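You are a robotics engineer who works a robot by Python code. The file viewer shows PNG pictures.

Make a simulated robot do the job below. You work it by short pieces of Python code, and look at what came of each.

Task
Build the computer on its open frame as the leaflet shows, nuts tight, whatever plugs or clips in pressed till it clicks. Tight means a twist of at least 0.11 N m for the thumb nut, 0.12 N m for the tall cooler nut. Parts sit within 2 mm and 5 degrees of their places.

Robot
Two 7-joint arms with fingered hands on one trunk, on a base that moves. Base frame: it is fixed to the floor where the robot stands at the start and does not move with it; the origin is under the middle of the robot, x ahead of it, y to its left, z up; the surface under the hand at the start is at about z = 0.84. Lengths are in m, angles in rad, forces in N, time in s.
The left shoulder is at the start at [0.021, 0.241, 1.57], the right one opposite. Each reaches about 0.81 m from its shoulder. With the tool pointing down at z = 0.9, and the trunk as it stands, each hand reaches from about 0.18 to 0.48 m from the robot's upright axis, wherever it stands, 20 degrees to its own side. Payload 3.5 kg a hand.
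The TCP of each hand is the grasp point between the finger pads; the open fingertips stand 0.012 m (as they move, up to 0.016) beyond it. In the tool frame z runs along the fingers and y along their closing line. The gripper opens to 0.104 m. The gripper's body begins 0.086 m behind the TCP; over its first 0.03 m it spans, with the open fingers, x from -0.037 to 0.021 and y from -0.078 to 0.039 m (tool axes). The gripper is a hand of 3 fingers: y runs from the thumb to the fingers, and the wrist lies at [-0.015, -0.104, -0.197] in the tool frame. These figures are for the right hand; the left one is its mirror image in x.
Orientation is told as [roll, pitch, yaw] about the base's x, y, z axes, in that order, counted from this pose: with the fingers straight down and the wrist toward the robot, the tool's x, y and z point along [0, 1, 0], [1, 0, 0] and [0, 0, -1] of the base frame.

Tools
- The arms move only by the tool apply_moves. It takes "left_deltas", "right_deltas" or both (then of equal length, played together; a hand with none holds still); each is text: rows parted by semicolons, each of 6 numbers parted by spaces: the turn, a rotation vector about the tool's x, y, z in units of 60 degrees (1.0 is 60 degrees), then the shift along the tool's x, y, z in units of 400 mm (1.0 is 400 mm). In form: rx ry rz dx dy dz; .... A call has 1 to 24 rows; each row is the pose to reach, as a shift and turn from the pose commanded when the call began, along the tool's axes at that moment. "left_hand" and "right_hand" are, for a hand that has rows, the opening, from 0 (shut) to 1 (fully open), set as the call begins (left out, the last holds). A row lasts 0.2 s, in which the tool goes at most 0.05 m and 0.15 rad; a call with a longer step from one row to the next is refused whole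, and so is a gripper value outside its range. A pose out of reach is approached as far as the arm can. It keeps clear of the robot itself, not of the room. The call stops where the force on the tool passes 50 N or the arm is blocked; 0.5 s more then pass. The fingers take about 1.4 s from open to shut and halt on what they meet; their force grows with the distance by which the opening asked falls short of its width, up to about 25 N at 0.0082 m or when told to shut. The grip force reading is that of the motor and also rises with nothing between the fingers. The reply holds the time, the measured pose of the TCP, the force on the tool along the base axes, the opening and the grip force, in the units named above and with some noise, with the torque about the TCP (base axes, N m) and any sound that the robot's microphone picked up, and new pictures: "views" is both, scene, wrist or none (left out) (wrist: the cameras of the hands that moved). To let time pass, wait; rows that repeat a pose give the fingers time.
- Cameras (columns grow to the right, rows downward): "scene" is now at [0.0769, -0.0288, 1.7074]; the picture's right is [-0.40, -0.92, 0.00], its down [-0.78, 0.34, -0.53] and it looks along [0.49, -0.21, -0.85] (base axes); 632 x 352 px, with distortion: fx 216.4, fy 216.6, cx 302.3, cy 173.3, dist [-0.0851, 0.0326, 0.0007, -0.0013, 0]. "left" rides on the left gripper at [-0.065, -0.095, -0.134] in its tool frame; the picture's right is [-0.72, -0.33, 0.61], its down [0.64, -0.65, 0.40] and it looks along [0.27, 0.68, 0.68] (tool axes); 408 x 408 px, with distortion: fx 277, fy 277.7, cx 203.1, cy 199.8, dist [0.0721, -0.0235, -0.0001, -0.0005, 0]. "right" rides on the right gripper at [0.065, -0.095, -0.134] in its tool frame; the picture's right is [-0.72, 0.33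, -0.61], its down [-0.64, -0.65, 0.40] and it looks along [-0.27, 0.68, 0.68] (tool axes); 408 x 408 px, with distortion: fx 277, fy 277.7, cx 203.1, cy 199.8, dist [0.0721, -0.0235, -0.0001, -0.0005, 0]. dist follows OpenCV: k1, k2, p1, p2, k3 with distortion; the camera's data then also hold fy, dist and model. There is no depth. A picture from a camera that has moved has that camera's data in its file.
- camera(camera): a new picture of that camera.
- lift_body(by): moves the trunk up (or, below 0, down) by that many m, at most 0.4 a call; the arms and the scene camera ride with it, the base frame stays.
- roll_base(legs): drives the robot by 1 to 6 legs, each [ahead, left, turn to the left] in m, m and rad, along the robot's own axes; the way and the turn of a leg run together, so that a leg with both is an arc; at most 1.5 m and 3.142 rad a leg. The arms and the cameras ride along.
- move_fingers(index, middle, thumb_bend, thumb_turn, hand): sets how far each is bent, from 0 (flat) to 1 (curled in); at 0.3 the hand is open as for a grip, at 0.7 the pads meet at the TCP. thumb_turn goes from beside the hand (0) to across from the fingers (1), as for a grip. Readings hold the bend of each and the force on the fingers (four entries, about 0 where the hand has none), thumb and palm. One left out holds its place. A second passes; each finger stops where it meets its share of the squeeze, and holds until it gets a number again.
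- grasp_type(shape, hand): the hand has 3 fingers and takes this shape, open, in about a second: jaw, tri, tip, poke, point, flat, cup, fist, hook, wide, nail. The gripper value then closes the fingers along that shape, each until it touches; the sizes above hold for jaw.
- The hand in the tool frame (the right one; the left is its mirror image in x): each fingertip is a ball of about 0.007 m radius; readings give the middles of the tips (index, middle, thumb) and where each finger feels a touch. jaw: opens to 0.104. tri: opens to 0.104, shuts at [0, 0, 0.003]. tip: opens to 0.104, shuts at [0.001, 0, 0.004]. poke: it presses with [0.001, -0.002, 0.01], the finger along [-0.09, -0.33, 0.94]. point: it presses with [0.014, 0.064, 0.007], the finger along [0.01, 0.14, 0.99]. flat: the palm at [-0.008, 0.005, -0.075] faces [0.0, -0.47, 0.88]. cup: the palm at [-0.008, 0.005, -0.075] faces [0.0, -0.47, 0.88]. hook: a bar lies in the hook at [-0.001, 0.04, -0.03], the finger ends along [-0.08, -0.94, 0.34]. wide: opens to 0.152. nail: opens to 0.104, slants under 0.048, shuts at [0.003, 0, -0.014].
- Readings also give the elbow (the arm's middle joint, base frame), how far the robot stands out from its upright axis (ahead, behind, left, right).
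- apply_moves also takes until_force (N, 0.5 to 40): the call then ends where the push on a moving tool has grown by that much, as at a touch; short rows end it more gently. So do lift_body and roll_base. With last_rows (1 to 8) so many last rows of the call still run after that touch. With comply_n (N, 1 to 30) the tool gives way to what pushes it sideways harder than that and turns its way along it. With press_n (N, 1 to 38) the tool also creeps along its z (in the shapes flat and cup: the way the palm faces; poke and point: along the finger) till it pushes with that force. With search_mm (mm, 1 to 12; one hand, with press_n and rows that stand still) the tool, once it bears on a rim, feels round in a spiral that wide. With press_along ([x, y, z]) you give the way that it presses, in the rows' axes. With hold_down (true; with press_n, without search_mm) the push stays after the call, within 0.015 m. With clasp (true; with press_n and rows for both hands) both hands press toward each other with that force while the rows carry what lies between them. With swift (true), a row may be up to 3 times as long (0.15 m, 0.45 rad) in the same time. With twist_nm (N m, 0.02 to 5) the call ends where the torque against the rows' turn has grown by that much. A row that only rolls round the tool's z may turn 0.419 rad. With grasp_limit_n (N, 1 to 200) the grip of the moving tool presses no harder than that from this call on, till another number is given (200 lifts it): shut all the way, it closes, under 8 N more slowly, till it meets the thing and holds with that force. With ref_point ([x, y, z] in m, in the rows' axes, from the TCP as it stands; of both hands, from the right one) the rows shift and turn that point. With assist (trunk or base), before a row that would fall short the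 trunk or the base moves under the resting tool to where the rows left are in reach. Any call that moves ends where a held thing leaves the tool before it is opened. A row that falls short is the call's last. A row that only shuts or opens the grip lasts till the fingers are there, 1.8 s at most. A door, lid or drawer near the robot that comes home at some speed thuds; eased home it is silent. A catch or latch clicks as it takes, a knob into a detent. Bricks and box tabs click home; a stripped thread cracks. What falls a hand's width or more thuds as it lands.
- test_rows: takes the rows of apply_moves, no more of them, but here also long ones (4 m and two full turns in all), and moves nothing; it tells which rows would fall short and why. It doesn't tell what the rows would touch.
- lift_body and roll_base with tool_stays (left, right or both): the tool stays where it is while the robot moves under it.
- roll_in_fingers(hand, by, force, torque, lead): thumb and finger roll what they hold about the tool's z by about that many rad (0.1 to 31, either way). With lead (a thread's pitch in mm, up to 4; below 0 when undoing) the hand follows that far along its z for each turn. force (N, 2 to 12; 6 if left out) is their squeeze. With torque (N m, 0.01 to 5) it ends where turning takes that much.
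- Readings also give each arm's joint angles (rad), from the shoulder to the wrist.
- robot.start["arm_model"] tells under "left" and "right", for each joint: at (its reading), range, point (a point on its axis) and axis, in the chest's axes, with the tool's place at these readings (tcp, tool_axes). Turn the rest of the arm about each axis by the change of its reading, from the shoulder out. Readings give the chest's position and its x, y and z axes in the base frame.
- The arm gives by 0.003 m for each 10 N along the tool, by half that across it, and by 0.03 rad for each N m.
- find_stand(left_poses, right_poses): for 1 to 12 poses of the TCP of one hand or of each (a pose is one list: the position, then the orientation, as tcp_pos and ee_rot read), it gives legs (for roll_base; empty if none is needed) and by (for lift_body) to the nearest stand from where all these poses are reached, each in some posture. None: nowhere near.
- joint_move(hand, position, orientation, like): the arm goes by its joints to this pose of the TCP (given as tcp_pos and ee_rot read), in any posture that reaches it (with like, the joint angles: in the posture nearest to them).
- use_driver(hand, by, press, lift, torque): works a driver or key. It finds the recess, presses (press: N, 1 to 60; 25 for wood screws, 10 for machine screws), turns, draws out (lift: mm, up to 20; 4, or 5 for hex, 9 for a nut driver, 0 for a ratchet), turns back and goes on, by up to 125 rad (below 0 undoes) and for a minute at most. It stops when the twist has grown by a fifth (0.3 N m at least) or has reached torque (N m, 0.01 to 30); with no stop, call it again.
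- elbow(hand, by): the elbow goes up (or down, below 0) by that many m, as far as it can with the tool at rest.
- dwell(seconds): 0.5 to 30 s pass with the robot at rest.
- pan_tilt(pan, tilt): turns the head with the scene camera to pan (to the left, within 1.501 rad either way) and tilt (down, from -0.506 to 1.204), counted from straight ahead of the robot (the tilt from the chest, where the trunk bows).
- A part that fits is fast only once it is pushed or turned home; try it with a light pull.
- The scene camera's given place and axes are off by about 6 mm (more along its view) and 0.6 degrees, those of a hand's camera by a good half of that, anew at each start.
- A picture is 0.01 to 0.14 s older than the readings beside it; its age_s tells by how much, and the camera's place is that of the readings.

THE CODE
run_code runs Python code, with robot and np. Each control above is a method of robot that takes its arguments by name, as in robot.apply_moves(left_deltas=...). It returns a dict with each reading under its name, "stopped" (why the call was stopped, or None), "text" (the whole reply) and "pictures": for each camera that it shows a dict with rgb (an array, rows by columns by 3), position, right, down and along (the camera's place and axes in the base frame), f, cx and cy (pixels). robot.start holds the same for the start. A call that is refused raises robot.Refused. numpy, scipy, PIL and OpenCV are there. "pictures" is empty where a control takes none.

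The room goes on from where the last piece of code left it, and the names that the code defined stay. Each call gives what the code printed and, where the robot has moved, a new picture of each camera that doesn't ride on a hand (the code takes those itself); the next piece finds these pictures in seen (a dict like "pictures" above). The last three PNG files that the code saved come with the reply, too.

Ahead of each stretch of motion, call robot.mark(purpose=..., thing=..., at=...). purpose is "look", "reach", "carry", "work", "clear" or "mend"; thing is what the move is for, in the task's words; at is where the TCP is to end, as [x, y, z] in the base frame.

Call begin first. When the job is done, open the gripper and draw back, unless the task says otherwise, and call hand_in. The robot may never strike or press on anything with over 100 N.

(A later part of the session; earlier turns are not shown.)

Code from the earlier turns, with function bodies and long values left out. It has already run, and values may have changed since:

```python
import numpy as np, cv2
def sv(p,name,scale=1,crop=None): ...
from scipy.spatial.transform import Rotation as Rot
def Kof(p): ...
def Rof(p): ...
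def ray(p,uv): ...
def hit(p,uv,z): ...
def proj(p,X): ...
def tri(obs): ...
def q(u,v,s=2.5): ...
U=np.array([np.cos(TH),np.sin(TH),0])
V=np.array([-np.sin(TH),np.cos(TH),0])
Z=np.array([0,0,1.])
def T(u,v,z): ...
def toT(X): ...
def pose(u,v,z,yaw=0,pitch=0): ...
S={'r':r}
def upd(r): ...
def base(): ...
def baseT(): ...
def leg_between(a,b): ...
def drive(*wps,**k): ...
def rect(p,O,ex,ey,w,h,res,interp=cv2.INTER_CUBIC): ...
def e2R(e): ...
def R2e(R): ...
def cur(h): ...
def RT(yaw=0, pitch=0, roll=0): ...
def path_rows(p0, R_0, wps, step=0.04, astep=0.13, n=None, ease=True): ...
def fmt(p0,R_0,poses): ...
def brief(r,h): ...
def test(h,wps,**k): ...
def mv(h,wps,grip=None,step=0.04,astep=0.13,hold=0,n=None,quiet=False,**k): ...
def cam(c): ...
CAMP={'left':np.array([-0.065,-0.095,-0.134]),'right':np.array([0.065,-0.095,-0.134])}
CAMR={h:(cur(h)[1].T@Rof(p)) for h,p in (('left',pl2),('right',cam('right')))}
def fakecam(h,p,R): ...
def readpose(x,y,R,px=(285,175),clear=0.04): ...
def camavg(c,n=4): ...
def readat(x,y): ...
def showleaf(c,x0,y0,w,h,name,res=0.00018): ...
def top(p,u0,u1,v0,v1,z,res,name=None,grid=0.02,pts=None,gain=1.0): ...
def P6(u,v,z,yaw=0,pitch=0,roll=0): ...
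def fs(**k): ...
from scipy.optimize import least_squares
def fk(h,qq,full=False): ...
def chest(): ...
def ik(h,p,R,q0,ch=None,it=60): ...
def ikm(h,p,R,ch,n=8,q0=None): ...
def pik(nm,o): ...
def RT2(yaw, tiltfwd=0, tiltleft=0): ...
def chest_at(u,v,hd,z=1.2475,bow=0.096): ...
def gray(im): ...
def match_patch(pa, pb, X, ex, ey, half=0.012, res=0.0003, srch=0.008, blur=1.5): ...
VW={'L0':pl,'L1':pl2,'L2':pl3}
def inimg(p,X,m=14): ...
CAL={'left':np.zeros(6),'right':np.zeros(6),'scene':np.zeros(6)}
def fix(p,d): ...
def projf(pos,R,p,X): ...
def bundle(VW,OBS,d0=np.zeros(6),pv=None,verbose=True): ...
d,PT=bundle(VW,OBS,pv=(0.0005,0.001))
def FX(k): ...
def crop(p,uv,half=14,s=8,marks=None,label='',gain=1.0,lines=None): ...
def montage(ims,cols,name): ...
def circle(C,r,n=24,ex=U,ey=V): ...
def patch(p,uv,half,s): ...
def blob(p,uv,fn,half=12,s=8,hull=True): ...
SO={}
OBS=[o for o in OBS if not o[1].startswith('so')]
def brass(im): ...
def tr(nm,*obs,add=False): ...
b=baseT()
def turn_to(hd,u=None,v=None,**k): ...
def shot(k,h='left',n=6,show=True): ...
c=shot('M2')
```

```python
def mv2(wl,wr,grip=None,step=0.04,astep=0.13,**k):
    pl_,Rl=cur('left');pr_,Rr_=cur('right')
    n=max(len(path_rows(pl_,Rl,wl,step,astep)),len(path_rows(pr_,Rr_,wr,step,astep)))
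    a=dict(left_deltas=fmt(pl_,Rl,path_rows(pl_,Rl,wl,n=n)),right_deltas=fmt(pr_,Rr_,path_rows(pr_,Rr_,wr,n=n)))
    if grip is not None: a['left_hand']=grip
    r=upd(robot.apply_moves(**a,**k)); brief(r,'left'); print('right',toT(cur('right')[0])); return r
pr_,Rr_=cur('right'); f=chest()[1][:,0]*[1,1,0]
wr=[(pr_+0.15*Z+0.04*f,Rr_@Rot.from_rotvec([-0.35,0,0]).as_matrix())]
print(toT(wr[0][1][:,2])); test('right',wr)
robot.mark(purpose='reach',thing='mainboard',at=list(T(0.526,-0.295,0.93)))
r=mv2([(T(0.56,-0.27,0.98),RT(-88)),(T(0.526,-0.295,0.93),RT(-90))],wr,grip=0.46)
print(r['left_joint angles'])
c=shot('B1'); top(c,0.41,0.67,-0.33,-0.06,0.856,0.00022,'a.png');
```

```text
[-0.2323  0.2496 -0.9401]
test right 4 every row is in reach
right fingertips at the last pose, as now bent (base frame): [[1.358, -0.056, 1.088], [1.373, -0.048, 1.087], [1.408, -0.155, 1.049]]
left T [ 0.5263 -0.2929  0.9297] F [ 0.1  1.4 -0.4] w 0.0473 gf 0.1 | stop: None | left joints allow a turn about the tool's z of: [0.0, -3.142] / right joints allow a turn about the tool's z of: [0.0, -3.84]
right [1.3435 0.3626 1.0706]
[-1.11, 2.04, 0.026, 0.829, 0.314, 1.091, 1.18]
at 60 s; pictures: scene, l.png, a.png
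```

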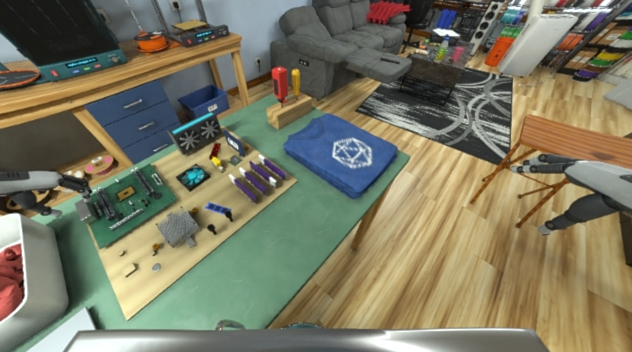

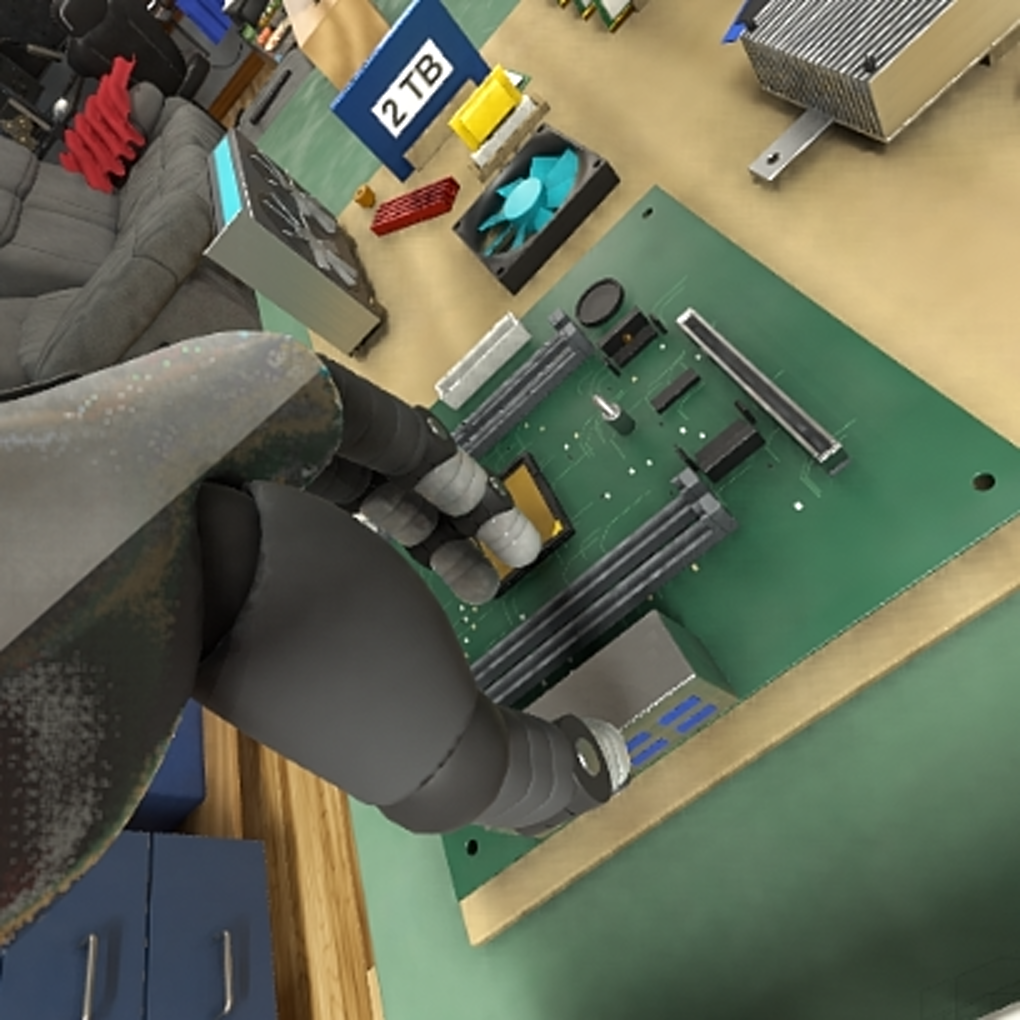

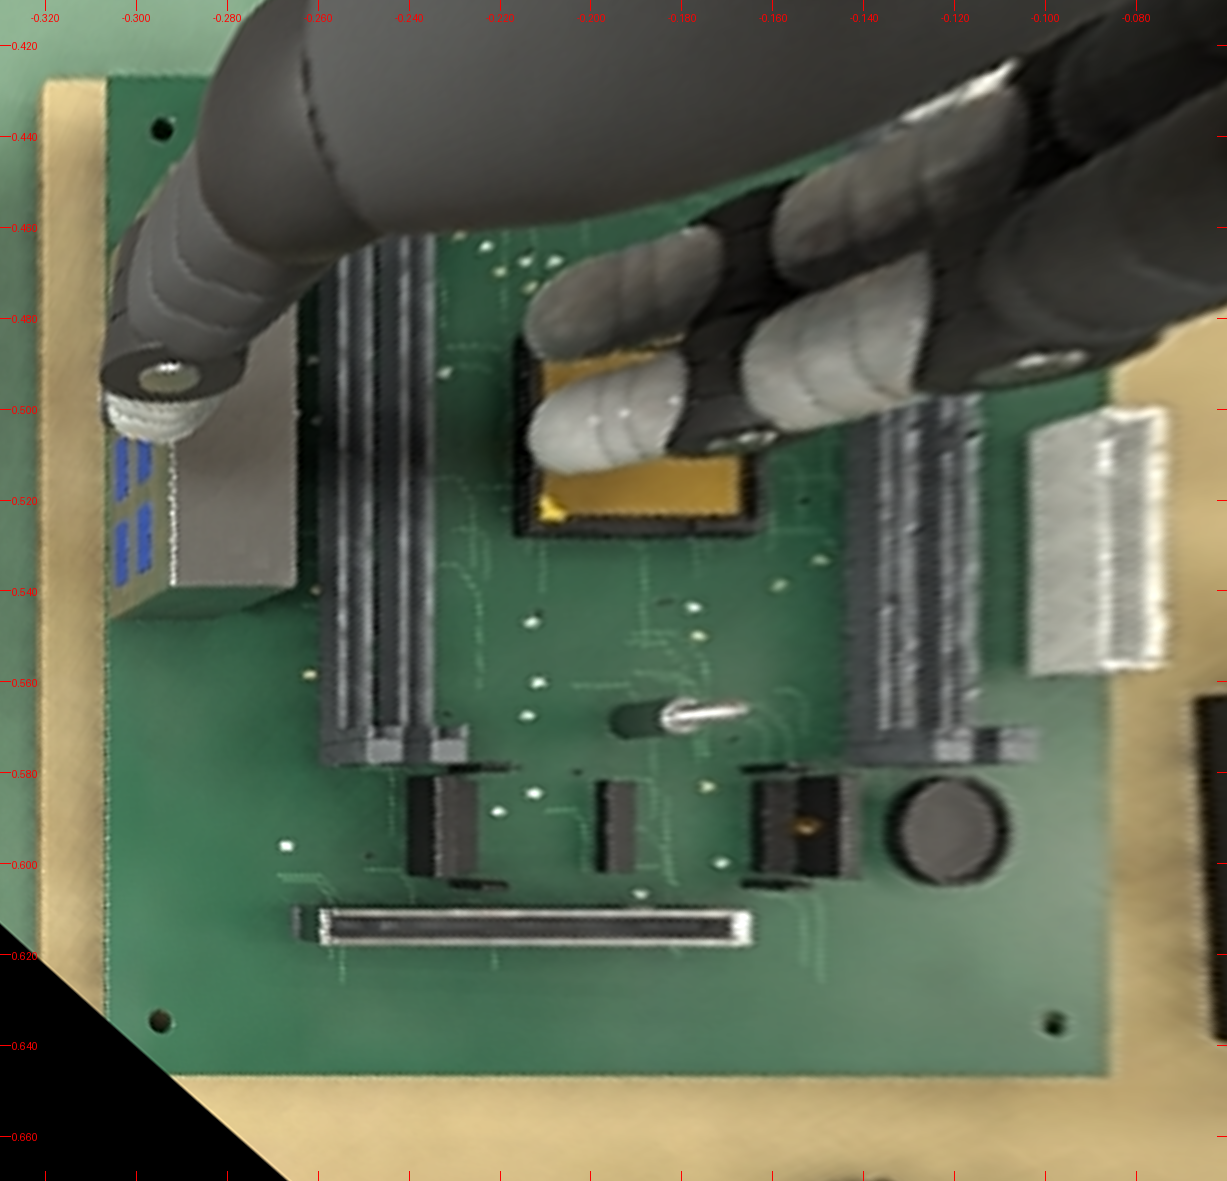

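```python
def spot(p,X,sign=1,rad=0.0012,srch=0.0025,res=0.0001,ex=V,ey=U):
    # centre of a small bright (1) or dark (-1) round spot near X on the plane through X
    H=srch+3*rad+0.001
    g=gray(rect(p,X-H*ex-H*ey,ex,ey,2*H,2*H,res))
    if (g==0).any(): return None,0
    px=np.linalg.norm(X-p['position'])/p['f']; s1=max(rad*0.7,px*0.6)/res
    D=sign*(cv2.GaussianBlur(g,(0,0),s1)-cv2.GaussianBlur(g,(0,0),s1*1.8))
    n=g.shape[0]; k=int(srch/res); c0=n//2; sub=D[c0-k:c0+k+1,c0-k:c0+k+1]; j,i=np.unravel_index(sub.argmax(),sub.shape)
    if min(i,j)==0 or max(i,j)==2*k: return None,0
    return X+((i+c0-k+.5)*res-H)*ex+((j+c0-k+.5)*res-H)*ey,sub.max()
dots=[(310,675),(286,846),(531,622),(538,682),(527,715),(534,793),(498,811),(707,786),(721,862),(640,893),(693,607),(698,636),(779,585),(820,560),(444,373),(487,246),(500,271),(526,261),(555,261)]
BP={'d%d'%i:T(0.41+y*0.00022,-0.33+x*0.00022,0.856) for i,(x,y) in enumerate(dots)}
BP.update(hBL=T(0.4384,-0.2944,0.856),hFL=T(0.6346,-0.2948,0.856),hFR=T(0.6353,-0.0981,0.856),hBR=T(0.467,-0.098,0.856))
for n,X in BP.items():
    s=n+': '
    for k in ('B1','M1','M2','A2'):
        p=FX(k)
        if not inimg(p,X,5): continue
        Y,c=spot(p,X,-1,0.0022) if n[0]=='h' else spot(p,X)
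        bg=np.median(patch(p,proj(p,X),5,1).reshape(-1,3),0)
        if Y is not None and c>3.0 and bg[1]>bg[0]*1.15:
            OBS.append((k,'m'+n,proj(p,Y))); s+='%s %s %.0f | '%(k,(toT(Y-X)[:2]*1e3).round(1),c)
    print(s)
d,PT2=bundle(VW,OBS,CAL['left'],pv=(0.0004,0.0006))
```

```text
d0: B1 [-0.1 -0. ] 38 | M1 [-0.1 -1.7] 22 | 
d1: B1 [0.1 0.1] 54 | M1 [ 0.1 -1.7] 35 | A2 [-2.2 -1.3] 25 | 
d2: B1 [0.1 0.1] 43 | M1 [ 0.2 -1.9] 22 | A2 [-2.2 -1. ] 30 | 
d3: B1 [0.2 0. ] 47 | M1 [-0.1 -1.8] 36 | 
d4: B1 [0.1 0.1] 43 | M1 [ 0.1 -1.8] 37 | A2 [-2.3 -1.1] 12 | 
d5: B1 [0.1 0. ] 51 | M1 [-0.1 -1.9] 34 | 
d6: B1 [0.1 0. ] 46 | M1 [-0.2 -2. ] 40 | 
d7: B1 [0.1 0.1] 35 | M1 [-0.1 -1.8] 41 | M2 [ 1.2 -2.2] 33 | 
d8: B1 [0.2 0.2] 40 | M1 [-0.3 -1.8] 38 | M2 [ 1.4 -2. ] 39 | 
d9: B1 [0.2 0.2] 34 | M1 [ 2.4 -0.7] 24 | 
d10: B1 [0.1 0.1] 44 | M1 [-0.2 -1.9] 35 | M2 [ 1.1 -2.2] 46 | 
d11: B1 [-0.   0.1] 35 | M1 [-0.1 -1.7] 36 | M2 [ 0.8 -2.3] 36 | A2 [-1.9  1.6] 40 | 
d12: B1 [0.1 0.1] 24 | M1 [-0.7 -2.1] 27 | M2 [ 0.9 -2.2] 32 | 
d13: B1 [0.1 0. ] 24 | M1 [-0.3 -2.1] 25 | 
d14: B1 [-0.1  0.3] 30 | M1 [-0.3 -2.2] 35 | 
d15: B1 [ 0.  -0.2] 43 | M1 [-0.6 -2.2] 41 | 
d16: B1 [0.1 0.1] 30 | M1 [-0.6 -1.4] 21 | 
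d17: B1 [0.2 0. ] 36 | M1 [-1.1 -1.7] 19 | M2 [ 0.9 -2.1] 32 | 
d18: B1 [ 0.  -0.2] 38 | M1 [-0.2 -2.4] 30 | M2 [ 1.7 -2.4] 39 | 
hBL: 
hFL: A2 [-1.9 -1.2] 32 | 
hFR: B1 [0.3 0.1] 34 | M2 [ 0.6 -2. ] 30 | 
hBR: M1 [-1.8 -1.6] 11 | 
d mm [-0.14  0.4   1.46] mrad [ 1.26 -0.59  2.6 ] sd [0.73 0.9  0.64 0.93 0.95 1.07]
  A2 5 med 0.29 mean [0.06 0.05] [ 0.4 -0.3  0.2  0.4  0.5 -0.1]
  B1 20 med 0.09 mean [0. 0.] [ 0.3  0.4 -0.2 -0.1  0.1  0.1]
  F1 3 med 0.09 mean [ 0.   -0.07] [ 0.  -0.5  0.1  0.3  0.  -0.1]
  L0 41 med 0.09 mean [-0.    0.01] [-0.2  0.4  0.1 -0.5 -0.1 -0.4]
  L1 29 med 0.07 mean [-0. -0.] [ 0.1 -0.  -0.6 -0.  -0.  -0.1]
  L2 13 med 0.12 mean [-0.04  0.03] [-0.6  0.1  0.  -0.8 -0.6  0.1]
  M1 19 med 0.16 mean [ 0.   -0.01] [-0.  -0.2  0.1  0.2  0.   0. ]
  M2 8 med 0.15 mean [-0.03 -0.  ] [-0.6 -0.   0.   0.  -0.3  0.2]
  R0 30 med 0.05 mean [0. 0.] [ 0.8  0.1  0.5 -0.1  0.3 -0.2]
  R1 14 med 0.08 mean [0.01 0.01] [ 0.7  0.3  0.  -0.2  0.2 -0.1]
  R2 11 med 0.03 mean [0.   0.01] [ 0.   0.6  0.2 -0.2 -0.   0.1]
  R3 19 med 0.04 mean [-0.   -0.01] [-0.1 -0.4 -0.4  0.3 -0.1  0.2]
  R4 28 med 0.05 mean [-0.   -0.01] [-0.7 -0.5 -0.1  0.6 -0.1  0.4]
at 60 s; pictures: none, as the robot has not moved
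```

```python
CAL['left']=d.copy()
print(np.array([toT(PT2[n]) for n in PT2 if n[0]=='m']).round(4)[:,2])
for n in SO: print(n,toT(PT2['so'+n]))
ZB=np.median([PT2[n][2] for n in PT2 if n[0]=='m']); print(ZB)
p=FX('B1')
for n,uv in dict(hBL=q(472,847),hFL=q(984,481),hFR=q(647,212),ioFLbot=q(742,700)).items(): print(n,toT(hit(p,uv,ZB)))
tr('ioFLtop',('B1',q(696,676)),('A2',(60+(383+.5)/6-.5,270+(640+.5)/6-.5)),('M1',q(492,596)))
tr('ioFRtop',('B1',q(655,609)),('A2',(60+(362+.5)/6-.5,270+(545+.5)/6-.5)))
print(toT(hit(p,[q(696,676),q(655,609)],0.880)))
sv(VW['B1'],'a.png',8,(190,215,320,335))
```

```text
[0.8575 0.8576 0.8578 0.858  0.8578 0.8578 0.8586 0.8584 0.858  0.8581 0.8578 0.8577 0.8576 0.8577 0.8577 0.8577 0.8577 0.8575 0.8548 0.8574]
BL [ 0.8046 -0.6299  0.8544]
FL [ 1.0004 -0.6181  0.8551]
BR [ 0.8205 -0.4327  0.8553]
FR [ 0.9884 -0.4217  0.8545]
0.8577222031510521
hBL [ 0.4399 -0.2944  0.8577]
hFL [ 0.6352 -0.295   0.8577]
hFR [ 0.6359 -0.0992  0.8577]
ioFLbot [ 0.5476 -0.3067  0.8577]
ioFLtop [ 0.5473 -0.308   0.8886] [[0.9, 1.3], [0.8, -1.1], [-1.1, -0.6]]
ioFRtop [ 0.5482 -0.2857  0.8915] [[0.1, 0.1], [-0.0, -0.1]]
[[ 0.5452 -0.303   0.88  ]
 [ 0.5454 -0.2788  0.88  ]]
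at 60 s; pictures: a.png
```

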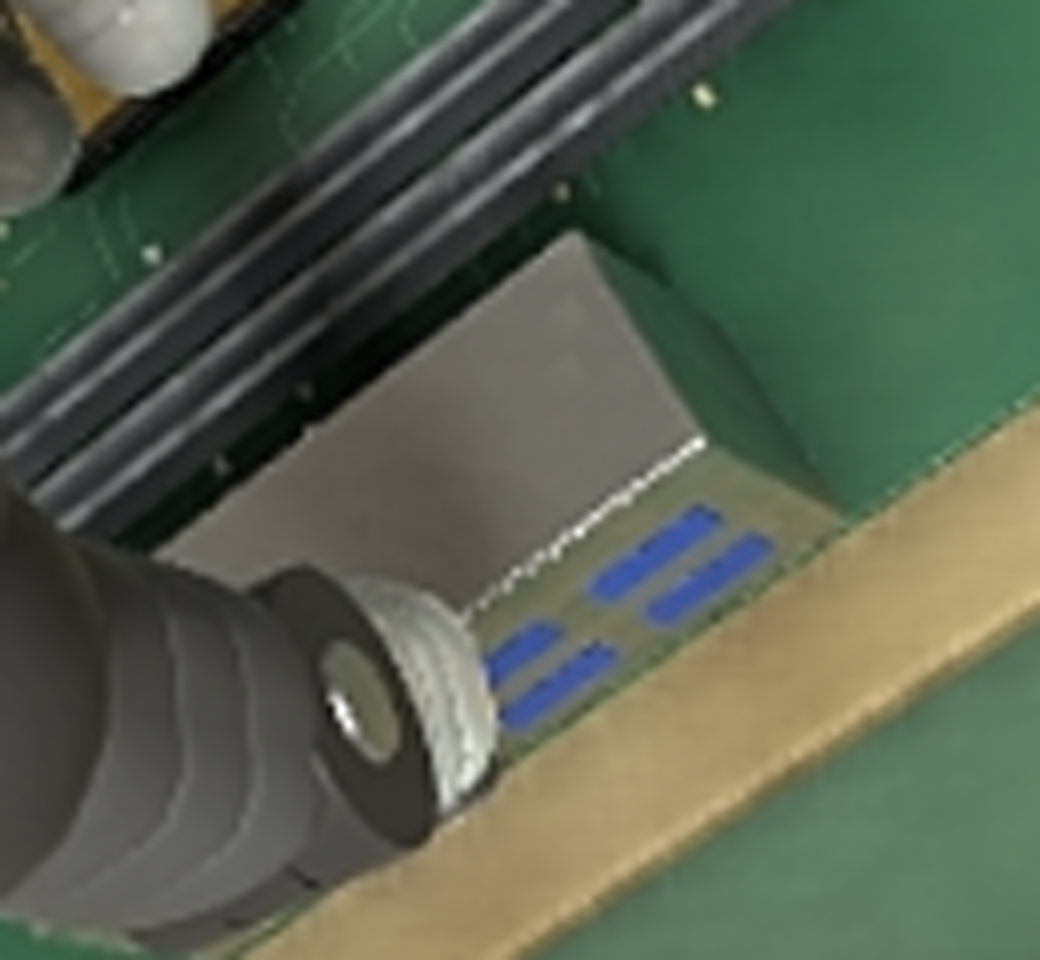

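```python
print(S['r']['left_fingertips'])
g=T(0.531,-0.295,0.883)
robot.mark(purpose='reach',thing='mainboard',at=list(g))
r=mv('left',[(g,RT(-90))],step=0.015,until_force=4,hold=1)
print(r['left_fingertips'],r['left_finger forces'])
c=shot('B2')
```

```text
[[-0.0055, 0.0312, 0.0044], [0.0107, 0.0308, 0.0046], [0.0001, -0.0315, 0.0033]]
left T [ 0.5267 -0.298   0.9176] F [-0.1  0.1  0.9] w 0.0473 gf 0.1 | stop: None | left hand out of reach, approached as far as the arm can: row 2 (row 2: joint 1 at its end (1 is at the shoulder); short by 0.01 m and 0.0 rad) / left joints allow a turn about the tool's z of: [0.0, -3.142]
   err mm [-4.3 -3.  34.6] deg 0.18
[[-0.0055, 0.0312, 0.0044], [0.0107, 0.0308, 0.0046], [0.0001, -0.0315, 0.0033]] [0.0, 0.2, 0.0, 0.1, 0.0, 0.0]
at 61 s; pictures: scene, l.png
```

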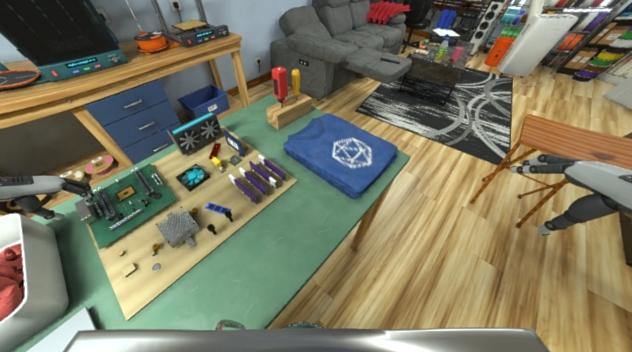

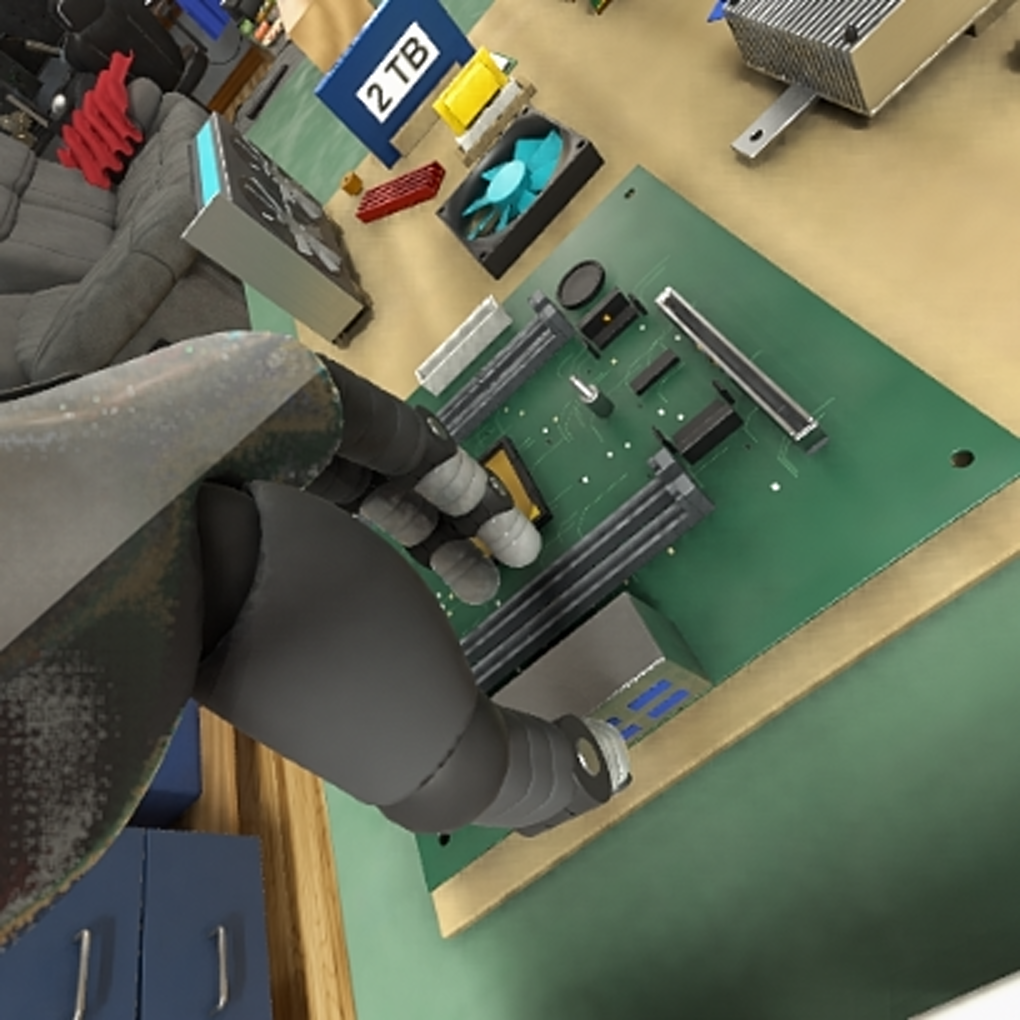

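```python
print(S['r']['left_joint angles'],toT(S['r']['left_elbow']))
robot.mark(purpose='reach',thing='mainboard',at=list(g))
r=upd(robot.elbow(hand='left',by=-0.10)); brief(r,'left'); print(r['left_joint angles'],toT(r['left_elbow']))
test('left',[(T(0.531,-0.295,0.881),RT(-90))],step=0.015)
```

```text
[-1.169, 2.035, 0.058, 0.812, 0.337, 1.086, 1.155] [ 0.7503 -0.3903  1.2578]
left T [ 0.5263 -0.2979  0.9178] F [ 0.2 -0.2 -0.1] w 0.0473 gf 0.0 | stop: None | left hand out of reach, approached as far as the arm can: row 1
[-1.162, 2.03, 0.059, 0.819, 0.335, 1.079, 1.148] [ 0.7551 -0.3894  1.2581]
test left 3 left hand would fall short: row 1, 2, 3 (row 1: joint 1 at its end (1 is at the shoulder); short by 0.01 m and 0.0 rad; another posture of the arm reaches the last pose; with assist the robot looks for a place from which the rows are in reach)
left fingertips at the last pose, as now bent (base frame): [[0.42, -0.428, 0.876], [0.404, -0.422, 0.876], [0.393, -0.485, 0.877]]
at 61 s; pictures: scene
```

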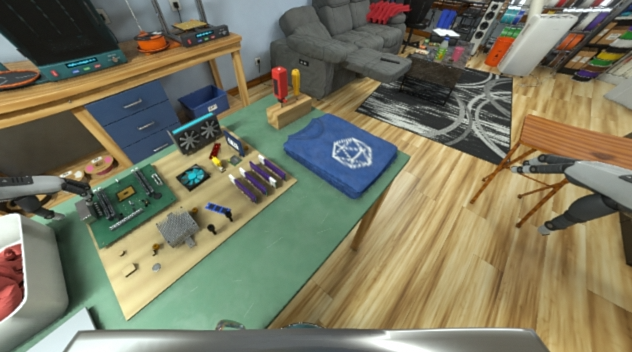

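```python
ax=np.array([1.2588,-0.1815])
for k,s,uvs in [('A2',2,[(580,20),(600,65),(640,105),(690,130),(740,137),(780,128),(812,115)]),('F1',2.5,[(612,5),(635,28),(665,35),(700,15)]),('F1',2.5,[(700,140),(810,200),(1015,325),(880,155)])]:
    p=FX(k); o=toT(p['position'])
    for uv in uvs:
        dd=toT(ray(p,q(*uv,s))[0]); t=((ax-o[:2])@dd[:2])/(dd[:2]@dd[:2]); X=o+t*dd
        print(k,uv,'r',np.linalg.norm(X[:2]-ax).round(3),X.round(3))
```

```text
A2 (580, 20) r 0.152 [ 1.126 -0.106  0.948]
A2 (600, 65) r 0.153 [ 1.126 -0.106  0.906]
A2 (640, 105) r 0.138 [ 1.141 -0.11   0.846]
A2 (690, 130) r 0.109 [ 1.169 -0.12   0.786]
A2 (740, 137) r 0.074 [ 1.201 -0.135  0.745]
A2 (780, 128) r 0.044 [ 1.227 -0.152  0.731]
A2 (812, 115) r 0.019 [ 1.245 -0.168  0.73 ]
F1 (612, 5) r 0.148 [ 1.116 -0.144  0.879]
F1 (635, 28) r 0.142 [ 1.122 -0.144  0.855]
F1 (665, 35) r 0.127 [ 1.137 -0.145  0.834]
F1 (700, 15) r 0.101 [ 1.164 -0.148  0.825]
F1 (700, 140) r 0.14 [ 1.124 -0.144  0.744]
F1 (810, 200) r 0.085 [ 1.18  -0.151  0.612]
F1 (1015, 325) r 0.044 [ 1.296 -0.206  0.303]
F1 (880, 155) r 0.022 [ 1.239 -0.172  0.613]
at 61 s; pictures: none, as the robot has not moved
```

```python
for tf in (8,12,16):
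    test('left',[(T(0.531,-0.295,0.905),RT2(-90,tf)),(T(0.531,-0.295,0.879),RT2(-90,tf))],step=0.015)
b=baseT()
for hd in (-47,-25,-10):
    pik((hd,'fr'),ik('left',T(0.895,-0.625,0.885),RT2(-87,12),[0.4,1.91,-1.57,1.56,0.03,0.91,0.56],chest_at(b[0],b[1],hd)))
```

```text
test left 3 every row is in reach
left fingertips at the last pose, as now bent (base frame): [[0.419, -0.428, 0.873], [0.403, -0.422, 0.875], [0.393, -0.485, 0.875]]
test left 4 every row is in reach
left fingertips at the last pose, as now bent (base frame): [[0.419, -0.428, 0.873], [0.403, -0.422, 0.876], [0.393, -0.485, 0.875]]
test left 4 every row is in reach
left fingertips at the last pose, as now bent (base frame): [[0.419, -0.428, 0.872], [0.403, -0.422, 0.877], [0.392, -0.485, 0.875]]
(-47, 'fr') err 0.000 marg 0.02 j2 [ 1.22  2.36 -2.55  1.46  0.11  1.04  0.15] elb [ 1.01 -0.6   1.31]
(-25, 'fr') err 0.000 marg 0.59 j1 [ 0.17  1.97 -1.57  1.68  0.51  0.88 -0.01] elb [ 0.99 -0.64  1.34]
(-10, 'fr') err 0.000 marg 0.75 j1 [ 0.25  1.81 -1.07  1.68 -0.23  0.75  0.69] elb [ 1.1 -0.7  1.3]
at 61 s; pictures: scene
```

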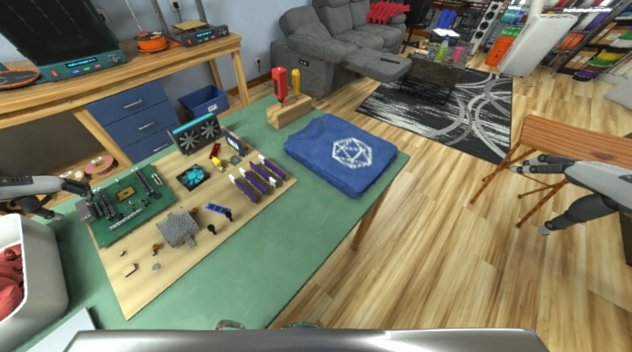

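```python
Rg=RT2(-90,10); g=T(0.5315,-0.295,0.880)
robot.mark(purpose='reach',thing='mainboard',at=list(g))
r=mv('left',[(T(0.5315,-0.295,0.905),Rg),(g,Rg)],step=0.012,astep=0.08,until_force=4,hold=1)
print(r['left_joint angles'],r['left_finger forces'])
c=shot('B3')
```

```text
left T [ 0.5335 -0.2947  0.88  ] F [-0.3 -0.  -0.5] w 0.0473 gf 0.1 | stop: None | left joints allow a turn about the tool's z of: [0.0, -4.014]
   err mm [2.  0.3 0. ] deg 0.35
[-1.08, 1.934, 0.084, 1.068, 0.305, 0.754, 0.949] [0.0, 0.0, 0.1, 0.0, 0.0, 0.0]
at 63 s; pictures: scene, l.png
```

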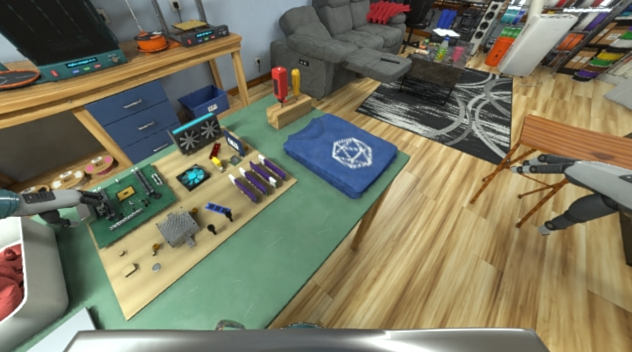

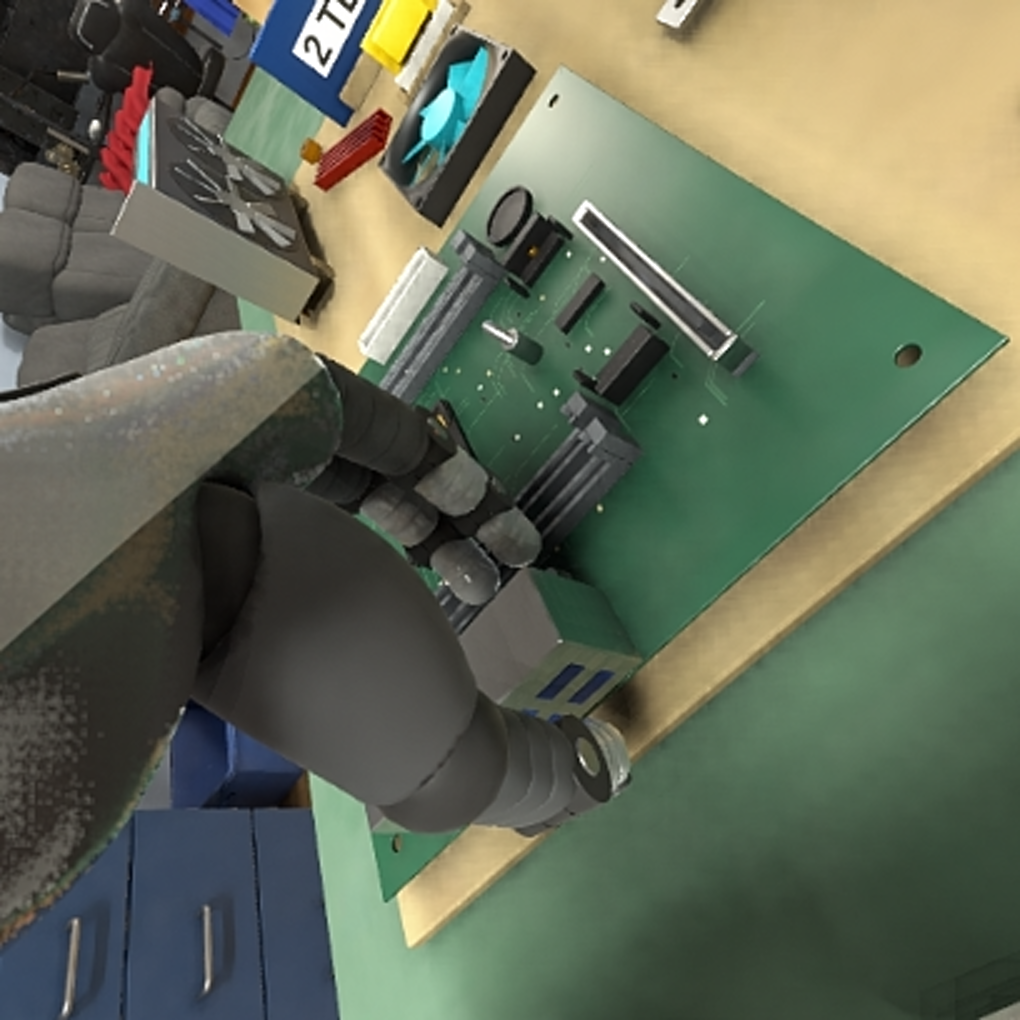

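```python
MNT={}
def tool_of(praw,h='left'):
    R=Rof(praw)@CAMR[h].T; return praw['position']-R@CAMP[h],R
def sphere_outline(p,C,r):
    d=C-p['position']; d/=np.linalg.norm(d); a=np.cross(d,Z); a/=np.linalg.norm(a); return proj(p,circle(C,r,24,a,np.cross(d,a)))
def tips(h='left'):
    p,R=cur(h); return np.array(S['r'][h+'_fingertips'])@R.T+p
def boxlines(p,C,ex,ey,ez,a,b,c):
    P=lambda i,j,k:C+i*a/2*ex+j*b/2*ey+k*c/2*ez
    L=[[P(-1,-1,k),P(1,-1,k),P(1,1,k),P(-1,1,k),P(-1,-1,k)] for k in(-1,1)]+[[P(i,j,-1),P(i,j,1)] for i in(-1,1) for j in(-1,1)]
    return [proj(p,np.array(l)) for l in L]
print(toT(tips()),toT(tool_of(VW['B3'])[0]))
crop(c,(215,265),70,7,lines=[sphere_outline(c,t,0.007) for t in tips()]+boxlines(c,T(0.507,-0.2948,0.8718),U,V,Z,0.08,0.024,0.028)).save('a.png')
```

```text
[[ 0.5382 -0.2636  0.8746]
 [ 0.5222 -0.264   0.8771]
 [ 0.5329 -0.3263  0.8769]] [ 0.534  -0.2956  0.8793]
at 63 s; pictures: a.png
```

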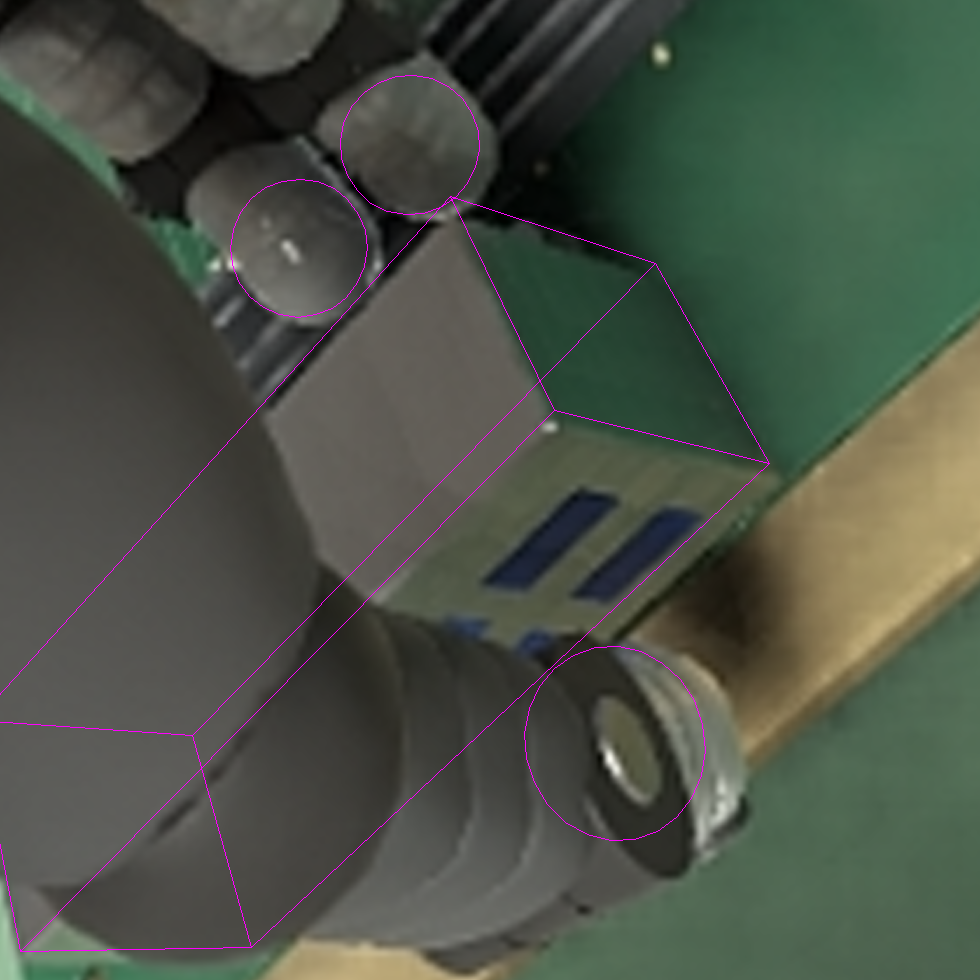

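```python
def still(h,n=2,grip=None,**k):
    a={h+'_deltas':';'.join(['0 0 0 0 0 0']*n)}
    if grip is not None: a[h+'_hand']=grip
    r=upd(robot.apply_moves(**a,**k)); brief(r,h); return r
def rel(h,d,step=0.01,hold=0,**k):
    # straight shift from the commanded pose; d in T axes
    p,R=cur(h); D=T(*d); n=max(1,int(np.ceil(np.linalg.norm(D)/step-1e-6)))
    a={h+'_deltas':fmt(p,R,[(p+D*(i+1)/n,R) for i in range(n)]+[(p+D,R)]*hold)}
    g_=k.pop('grip',None)
    if g_ is not None: a[h+'_hand']=g_
    r=upd(robot.apply_moves(**a,**k)); brief(r,h); return r
def fing(h='left'):
    r=S['r']; print('  tips',r[h+'_fingertips'],'forces',r[h+'_finger forces'],'torque',toT(r[h+'_ft_torque']).round(2))
robot.mark(purpose='carry',thing='mainboard',at=list(T(0.533,-0.295,0.89)))
r=still('left',1,grip=0.0); fing()
r=rel('left',(0,0,0.012),step=0.004,hold=2); fing()
c=shot('B4')
```

```text
left T [ 0.5336 -0.2949  0.8795] F [-1.   0.9 -0.2] w 0.0168 gf 25.4 | stop: None | left joints allow a turn about the tool's z of: [0.0, -4.014]
  tips [[-0.0055, 0.0151, 0.0042], [0.0124, 0.0161, 0.0037], [0.0, -0.0173, 0.0029]] forces [14.9, 9.3, 0.0, 0.0, 23.6, 0.0] torque [ 0.05  0.01 -0.06]
left T [ 0.5346 -0.2935  0.8917] F [-0.  -1.2 -4.3] w 0.0161 gf 24.9 | stop: None | left joints allow a turn about the tool's z of: [0.175, -4.189]
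  tips [[-0.006, 0.016, 0.0046], [0.0108, 0.0158, 0.0045], [-0.0006, -0.0171, 0.0025]] forces [14.6, 9.5, 0.0, 0.0, 24.1, 0.0] torque [-0.09 -0.    0.  ]
at 66 s; pictures: scene, l.png
```

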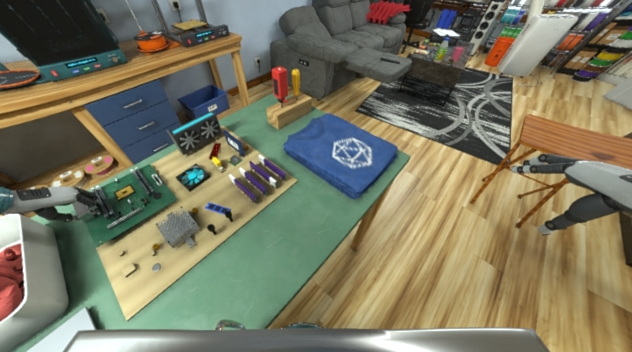

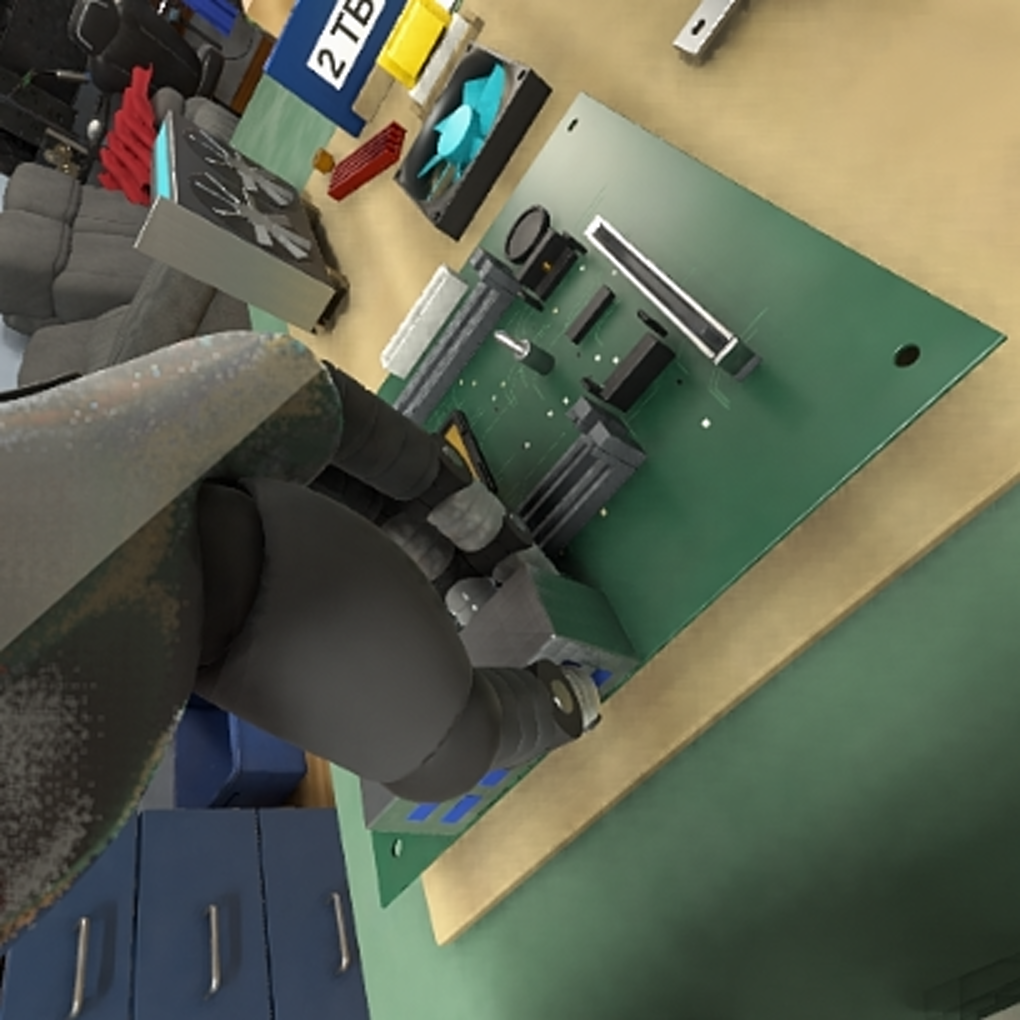

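```python
BC=T(0.5378,-0.1971,ZB)
BM={n[1:]:toT(PT2[n]-BC)*[1,1,0] for n in PT2 if n.startswith('md') and n not in('md9',)}
BM.update(hBL=np.array([-.098,-.098,0]),hFL=np.array([.098,-.098,0]),hFR=np.array([.098,.098,0]),hBR=np.array([-.070,.098,0]))
TM=np.stack([U,V,Z],1)
def pnp(p,obs,C0,R0_,w=None):
    # obs: list of (model xyz, uv); pose: X = C + R @ m
    m=np.array([o[0] for o in obs]);uv=np.array([o[1] for o in obs]);Rc=Rof(p)
    def f(x):
        e=(projf(p['position'],Rc,p,C0+x[:3]+m@(Rot.from_rotvec(x[3:]).as_matrix()@R0_).T)-uv).ravel()
        return e if w is None else np.r_[e,x*w]
    s=least_squares(f,np.zeros(6),loss='soft_l1',f_scale=0.3,x_scale=0.001)
    return C0+s.x[:3],Rot.from_rotvec(s.x[3:]).as_matrix()@R0_,np.sqrt((s.fun[:2*len(m)]**2).mean())
def board_pose(p,C,R,names=None,it=2,verbose=True,w=None):
    for i in range(it):
        obs=[];used=[]
        for n,m in BM.items():
            if names and n not in names: continue
            X=C+R@m
            if not inimg(p,X,5): continue
            Y,cc=spot(p,X,-1,0.0022,ex=R[:,1],ey=R[:,0]) if n[0]=='h' else spot(p,X,ex=R[:,1],ey=R[:,0],srch=0.002)
            bg=np.median(patch(p,proj(p,X),7,1).reshape(-1,3),0)
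            if Y is not None and cc>10 and bg[1]>bg[0]*1.05: obs.append((m,proj(p,Y)));used.append(n)
        C,R,e=pnp(p,obs,C,R,w)
    if verbose: print('board C',toT(C),'rot deg (u,v,z)',np.degrees(Rot.from_matrix(TM.T@R).as_rotvec()).round(2),'rms',e.round(2),used)
    return C,R
for k,uvs in (('B3',[(908,355),(553,100),(396,845),(703,420)]),('B4',[(907,355),(573,125),(397,848),(707,423)])):
    p=FX(k); C,R,e=pnp(p,[(BM[n],q(*uv)) for n,uv in zip(('hFL','hFR','hBL','d1'),uvs)],BC,TM); print(k,toT(C),np.degrees(Rot.from_matrix(TM.T@R).as_rotvec()).round(2),e)
    C,R=board_pose(p,C,R)
r=upd(robot.dwell(seconds=1.0)); brief(r,'left'); fing()
```

```text
B3 [ 0.5372 -0.1991  0.8569] [-0.03 -0.05 -0.01] 0.2907615190016686
board C [ 0.5378 -0.1992  0.8576] rot deg (u,v,z) [-0.09  0.24 -0.  ] rms 0.22 ['d0', 'd1', 'd10', 'd11', 'd12', 'd13', 'd14', 'd2', 'd3', 'd4', 'd5', 'd6', 'd7', 'd8', 'hBL', 'hFL']
B4 [ 0.5373 -0.1984  0.862 ] [-3.9   0.11  0.43] 0.3426388390399414
board C [ 0.5377 -0.1987  0.8632] rot deg (u,v,z) [-4.17  0.31  0.34] rms 0.31 ['d0', 'd1', 'd10', 'd11', 'd12', 'd13', 'd2', 'd3', 'd4', 'd5', 'd6', 'd7', 'd8', 'hBL', 'hFL']
left T [ 0.5345 -0.2933  0.8918] F [-0.9 -0.8 -4. ] w 0.0161 gf 24.9 | stop: None | 
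  tips [[-0.006, 0.016, 0.0046], [0.0108, 0.0158, 0.0045], [-0.0006, -0.0171, 0.0025]] forces [14.6, 9.5, 0.0, 0.1, 24.1, 0.0] torque [-0.15  0.02 -0.02]
at 67 s; pictures: scene
```

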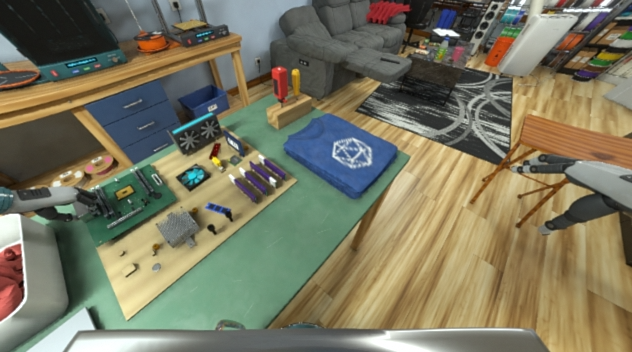

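```python
def relR(h,d,rv,n=None,hold=0,pivot=None,**k):
    # shift d and turn rv (degrees, about T axes) from the commanded pose; pivot in the base frame
    p,R=cur(h); D=T(*d); W=T(*np.radians(rv)); pv_=p if pivot is None else pivot
    n=n or max(1,int(np.ceil(max(np.linalg.norm(D)/0.01,np.linalg.norm(W)/0.03)-1e-6)))
    ps_=[]
    for i in range(n):
        Q=Rot.from_rotvec(W*(i+1)/n).as_matrix(); ps_.append((pv_+Q@(p-pv_)+D*(i+1)/n,Q@R))
    a={h+'_deltas':fmt(p,R,ps_+[ps_[-1]]*hold)}
    g_=k.pop('grip',None)
    if g_ is not None: a[h+'_hand']=g_
    r=upd(robot.apply_moves(**a,**k)); brief(r,h); return r
HOLD={}
def sethold(k,C,R):
    p,Rt=tool_of(VW[k]); HOLD['c']=Rt.T@(C-p); HOLD['R']=Rt.T@R
def predhold(k):
    p,Rt=tool_of(VW[k]); return p+Rt@HOLD['c'],Rt@HOLD['R']
def board_find(k,verbose=True):
    p=FX(k); C0,R0_=predhold(k); piv=tool_of(VW[k])[0]; best=None
    for a in np.arange(-8,8.1,0.5):
        Q=Rot.from_rotvec(R0_[:,0]*np.radians(a)).as_matrix(); C=piv+Q@(C0-piv); R=Q@R0_
        g=gray(p['rgb']); D=cv2.GaussianBlur(g,(0,0),1.2)-cv2.GaussianBlur(g,(0,0),3); D=cv2.dilate(D,np.ones((3,3)))
        uv=proj(p,[C+R@BM[n] for n in BM if n[0]=='d']); s=sum(min(D[int(round(y)),int(round(x))],15) for x,y in uv if 0<x<407 and 0<y<407)
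        if best is None or s>best[0]: best=(s,C,R)
    C,R=board_pose(p,best[1],best[2],it=3,verbose=verbose); sethold(k,C,R)
    print('   in hand: c',(HOLD['c']*1e3).round(1),'turn',np.degrees(Rot.from_matrix(HB0.T@HOLD['R']).as_rotvec()).round(2)); return C,R
HB0=tool_of(VW['B3'])[1].T@TM
sethold('B4',C,R)
robot.mark(purpose='carry',thing='mainboard',at=list(T(0.534,-0.293,0.892)))
r=relR('left',(0,0,0),(6,0,0),hold=3); fing()
c=shot('B5'); C,R=board_find('B5')
```

```text
left T [ 0.5331 -0.296   0.8914] F [-0.2 -0.2 -4.7] w 0.0162 gf 25.0 | stop: None | left joints allow a turn about the tool's z of: [0.0, -0.698]
  tips [[-0.0042, 0.0167, 0.004], [0.0109, 0.0171, 0.0051], [0.0001, -0.0163, 0.0012]] forces [16.0, 10.8, 0.1, 0.1, 26.6, 0.0] torque [-0.35 -0.04 -0.03]
board C [ 0.5366 -0.1974  0.8634] rot deg (u,v,z) [-3.58 -1.17  1.06] rms 0.39 ['d0', 'd1', 'd10', 'd11', 'd12', 'd13', 'd2', 'd3', 'd4', 'd5', 'd6', 'd7', 'd8', 'hBL', 'hFL']
   in hand: c [-8.1 93.7 35.5] turn [-9.56 -1.23  0.98]
at 69 s; pictures: scene, l.png
```

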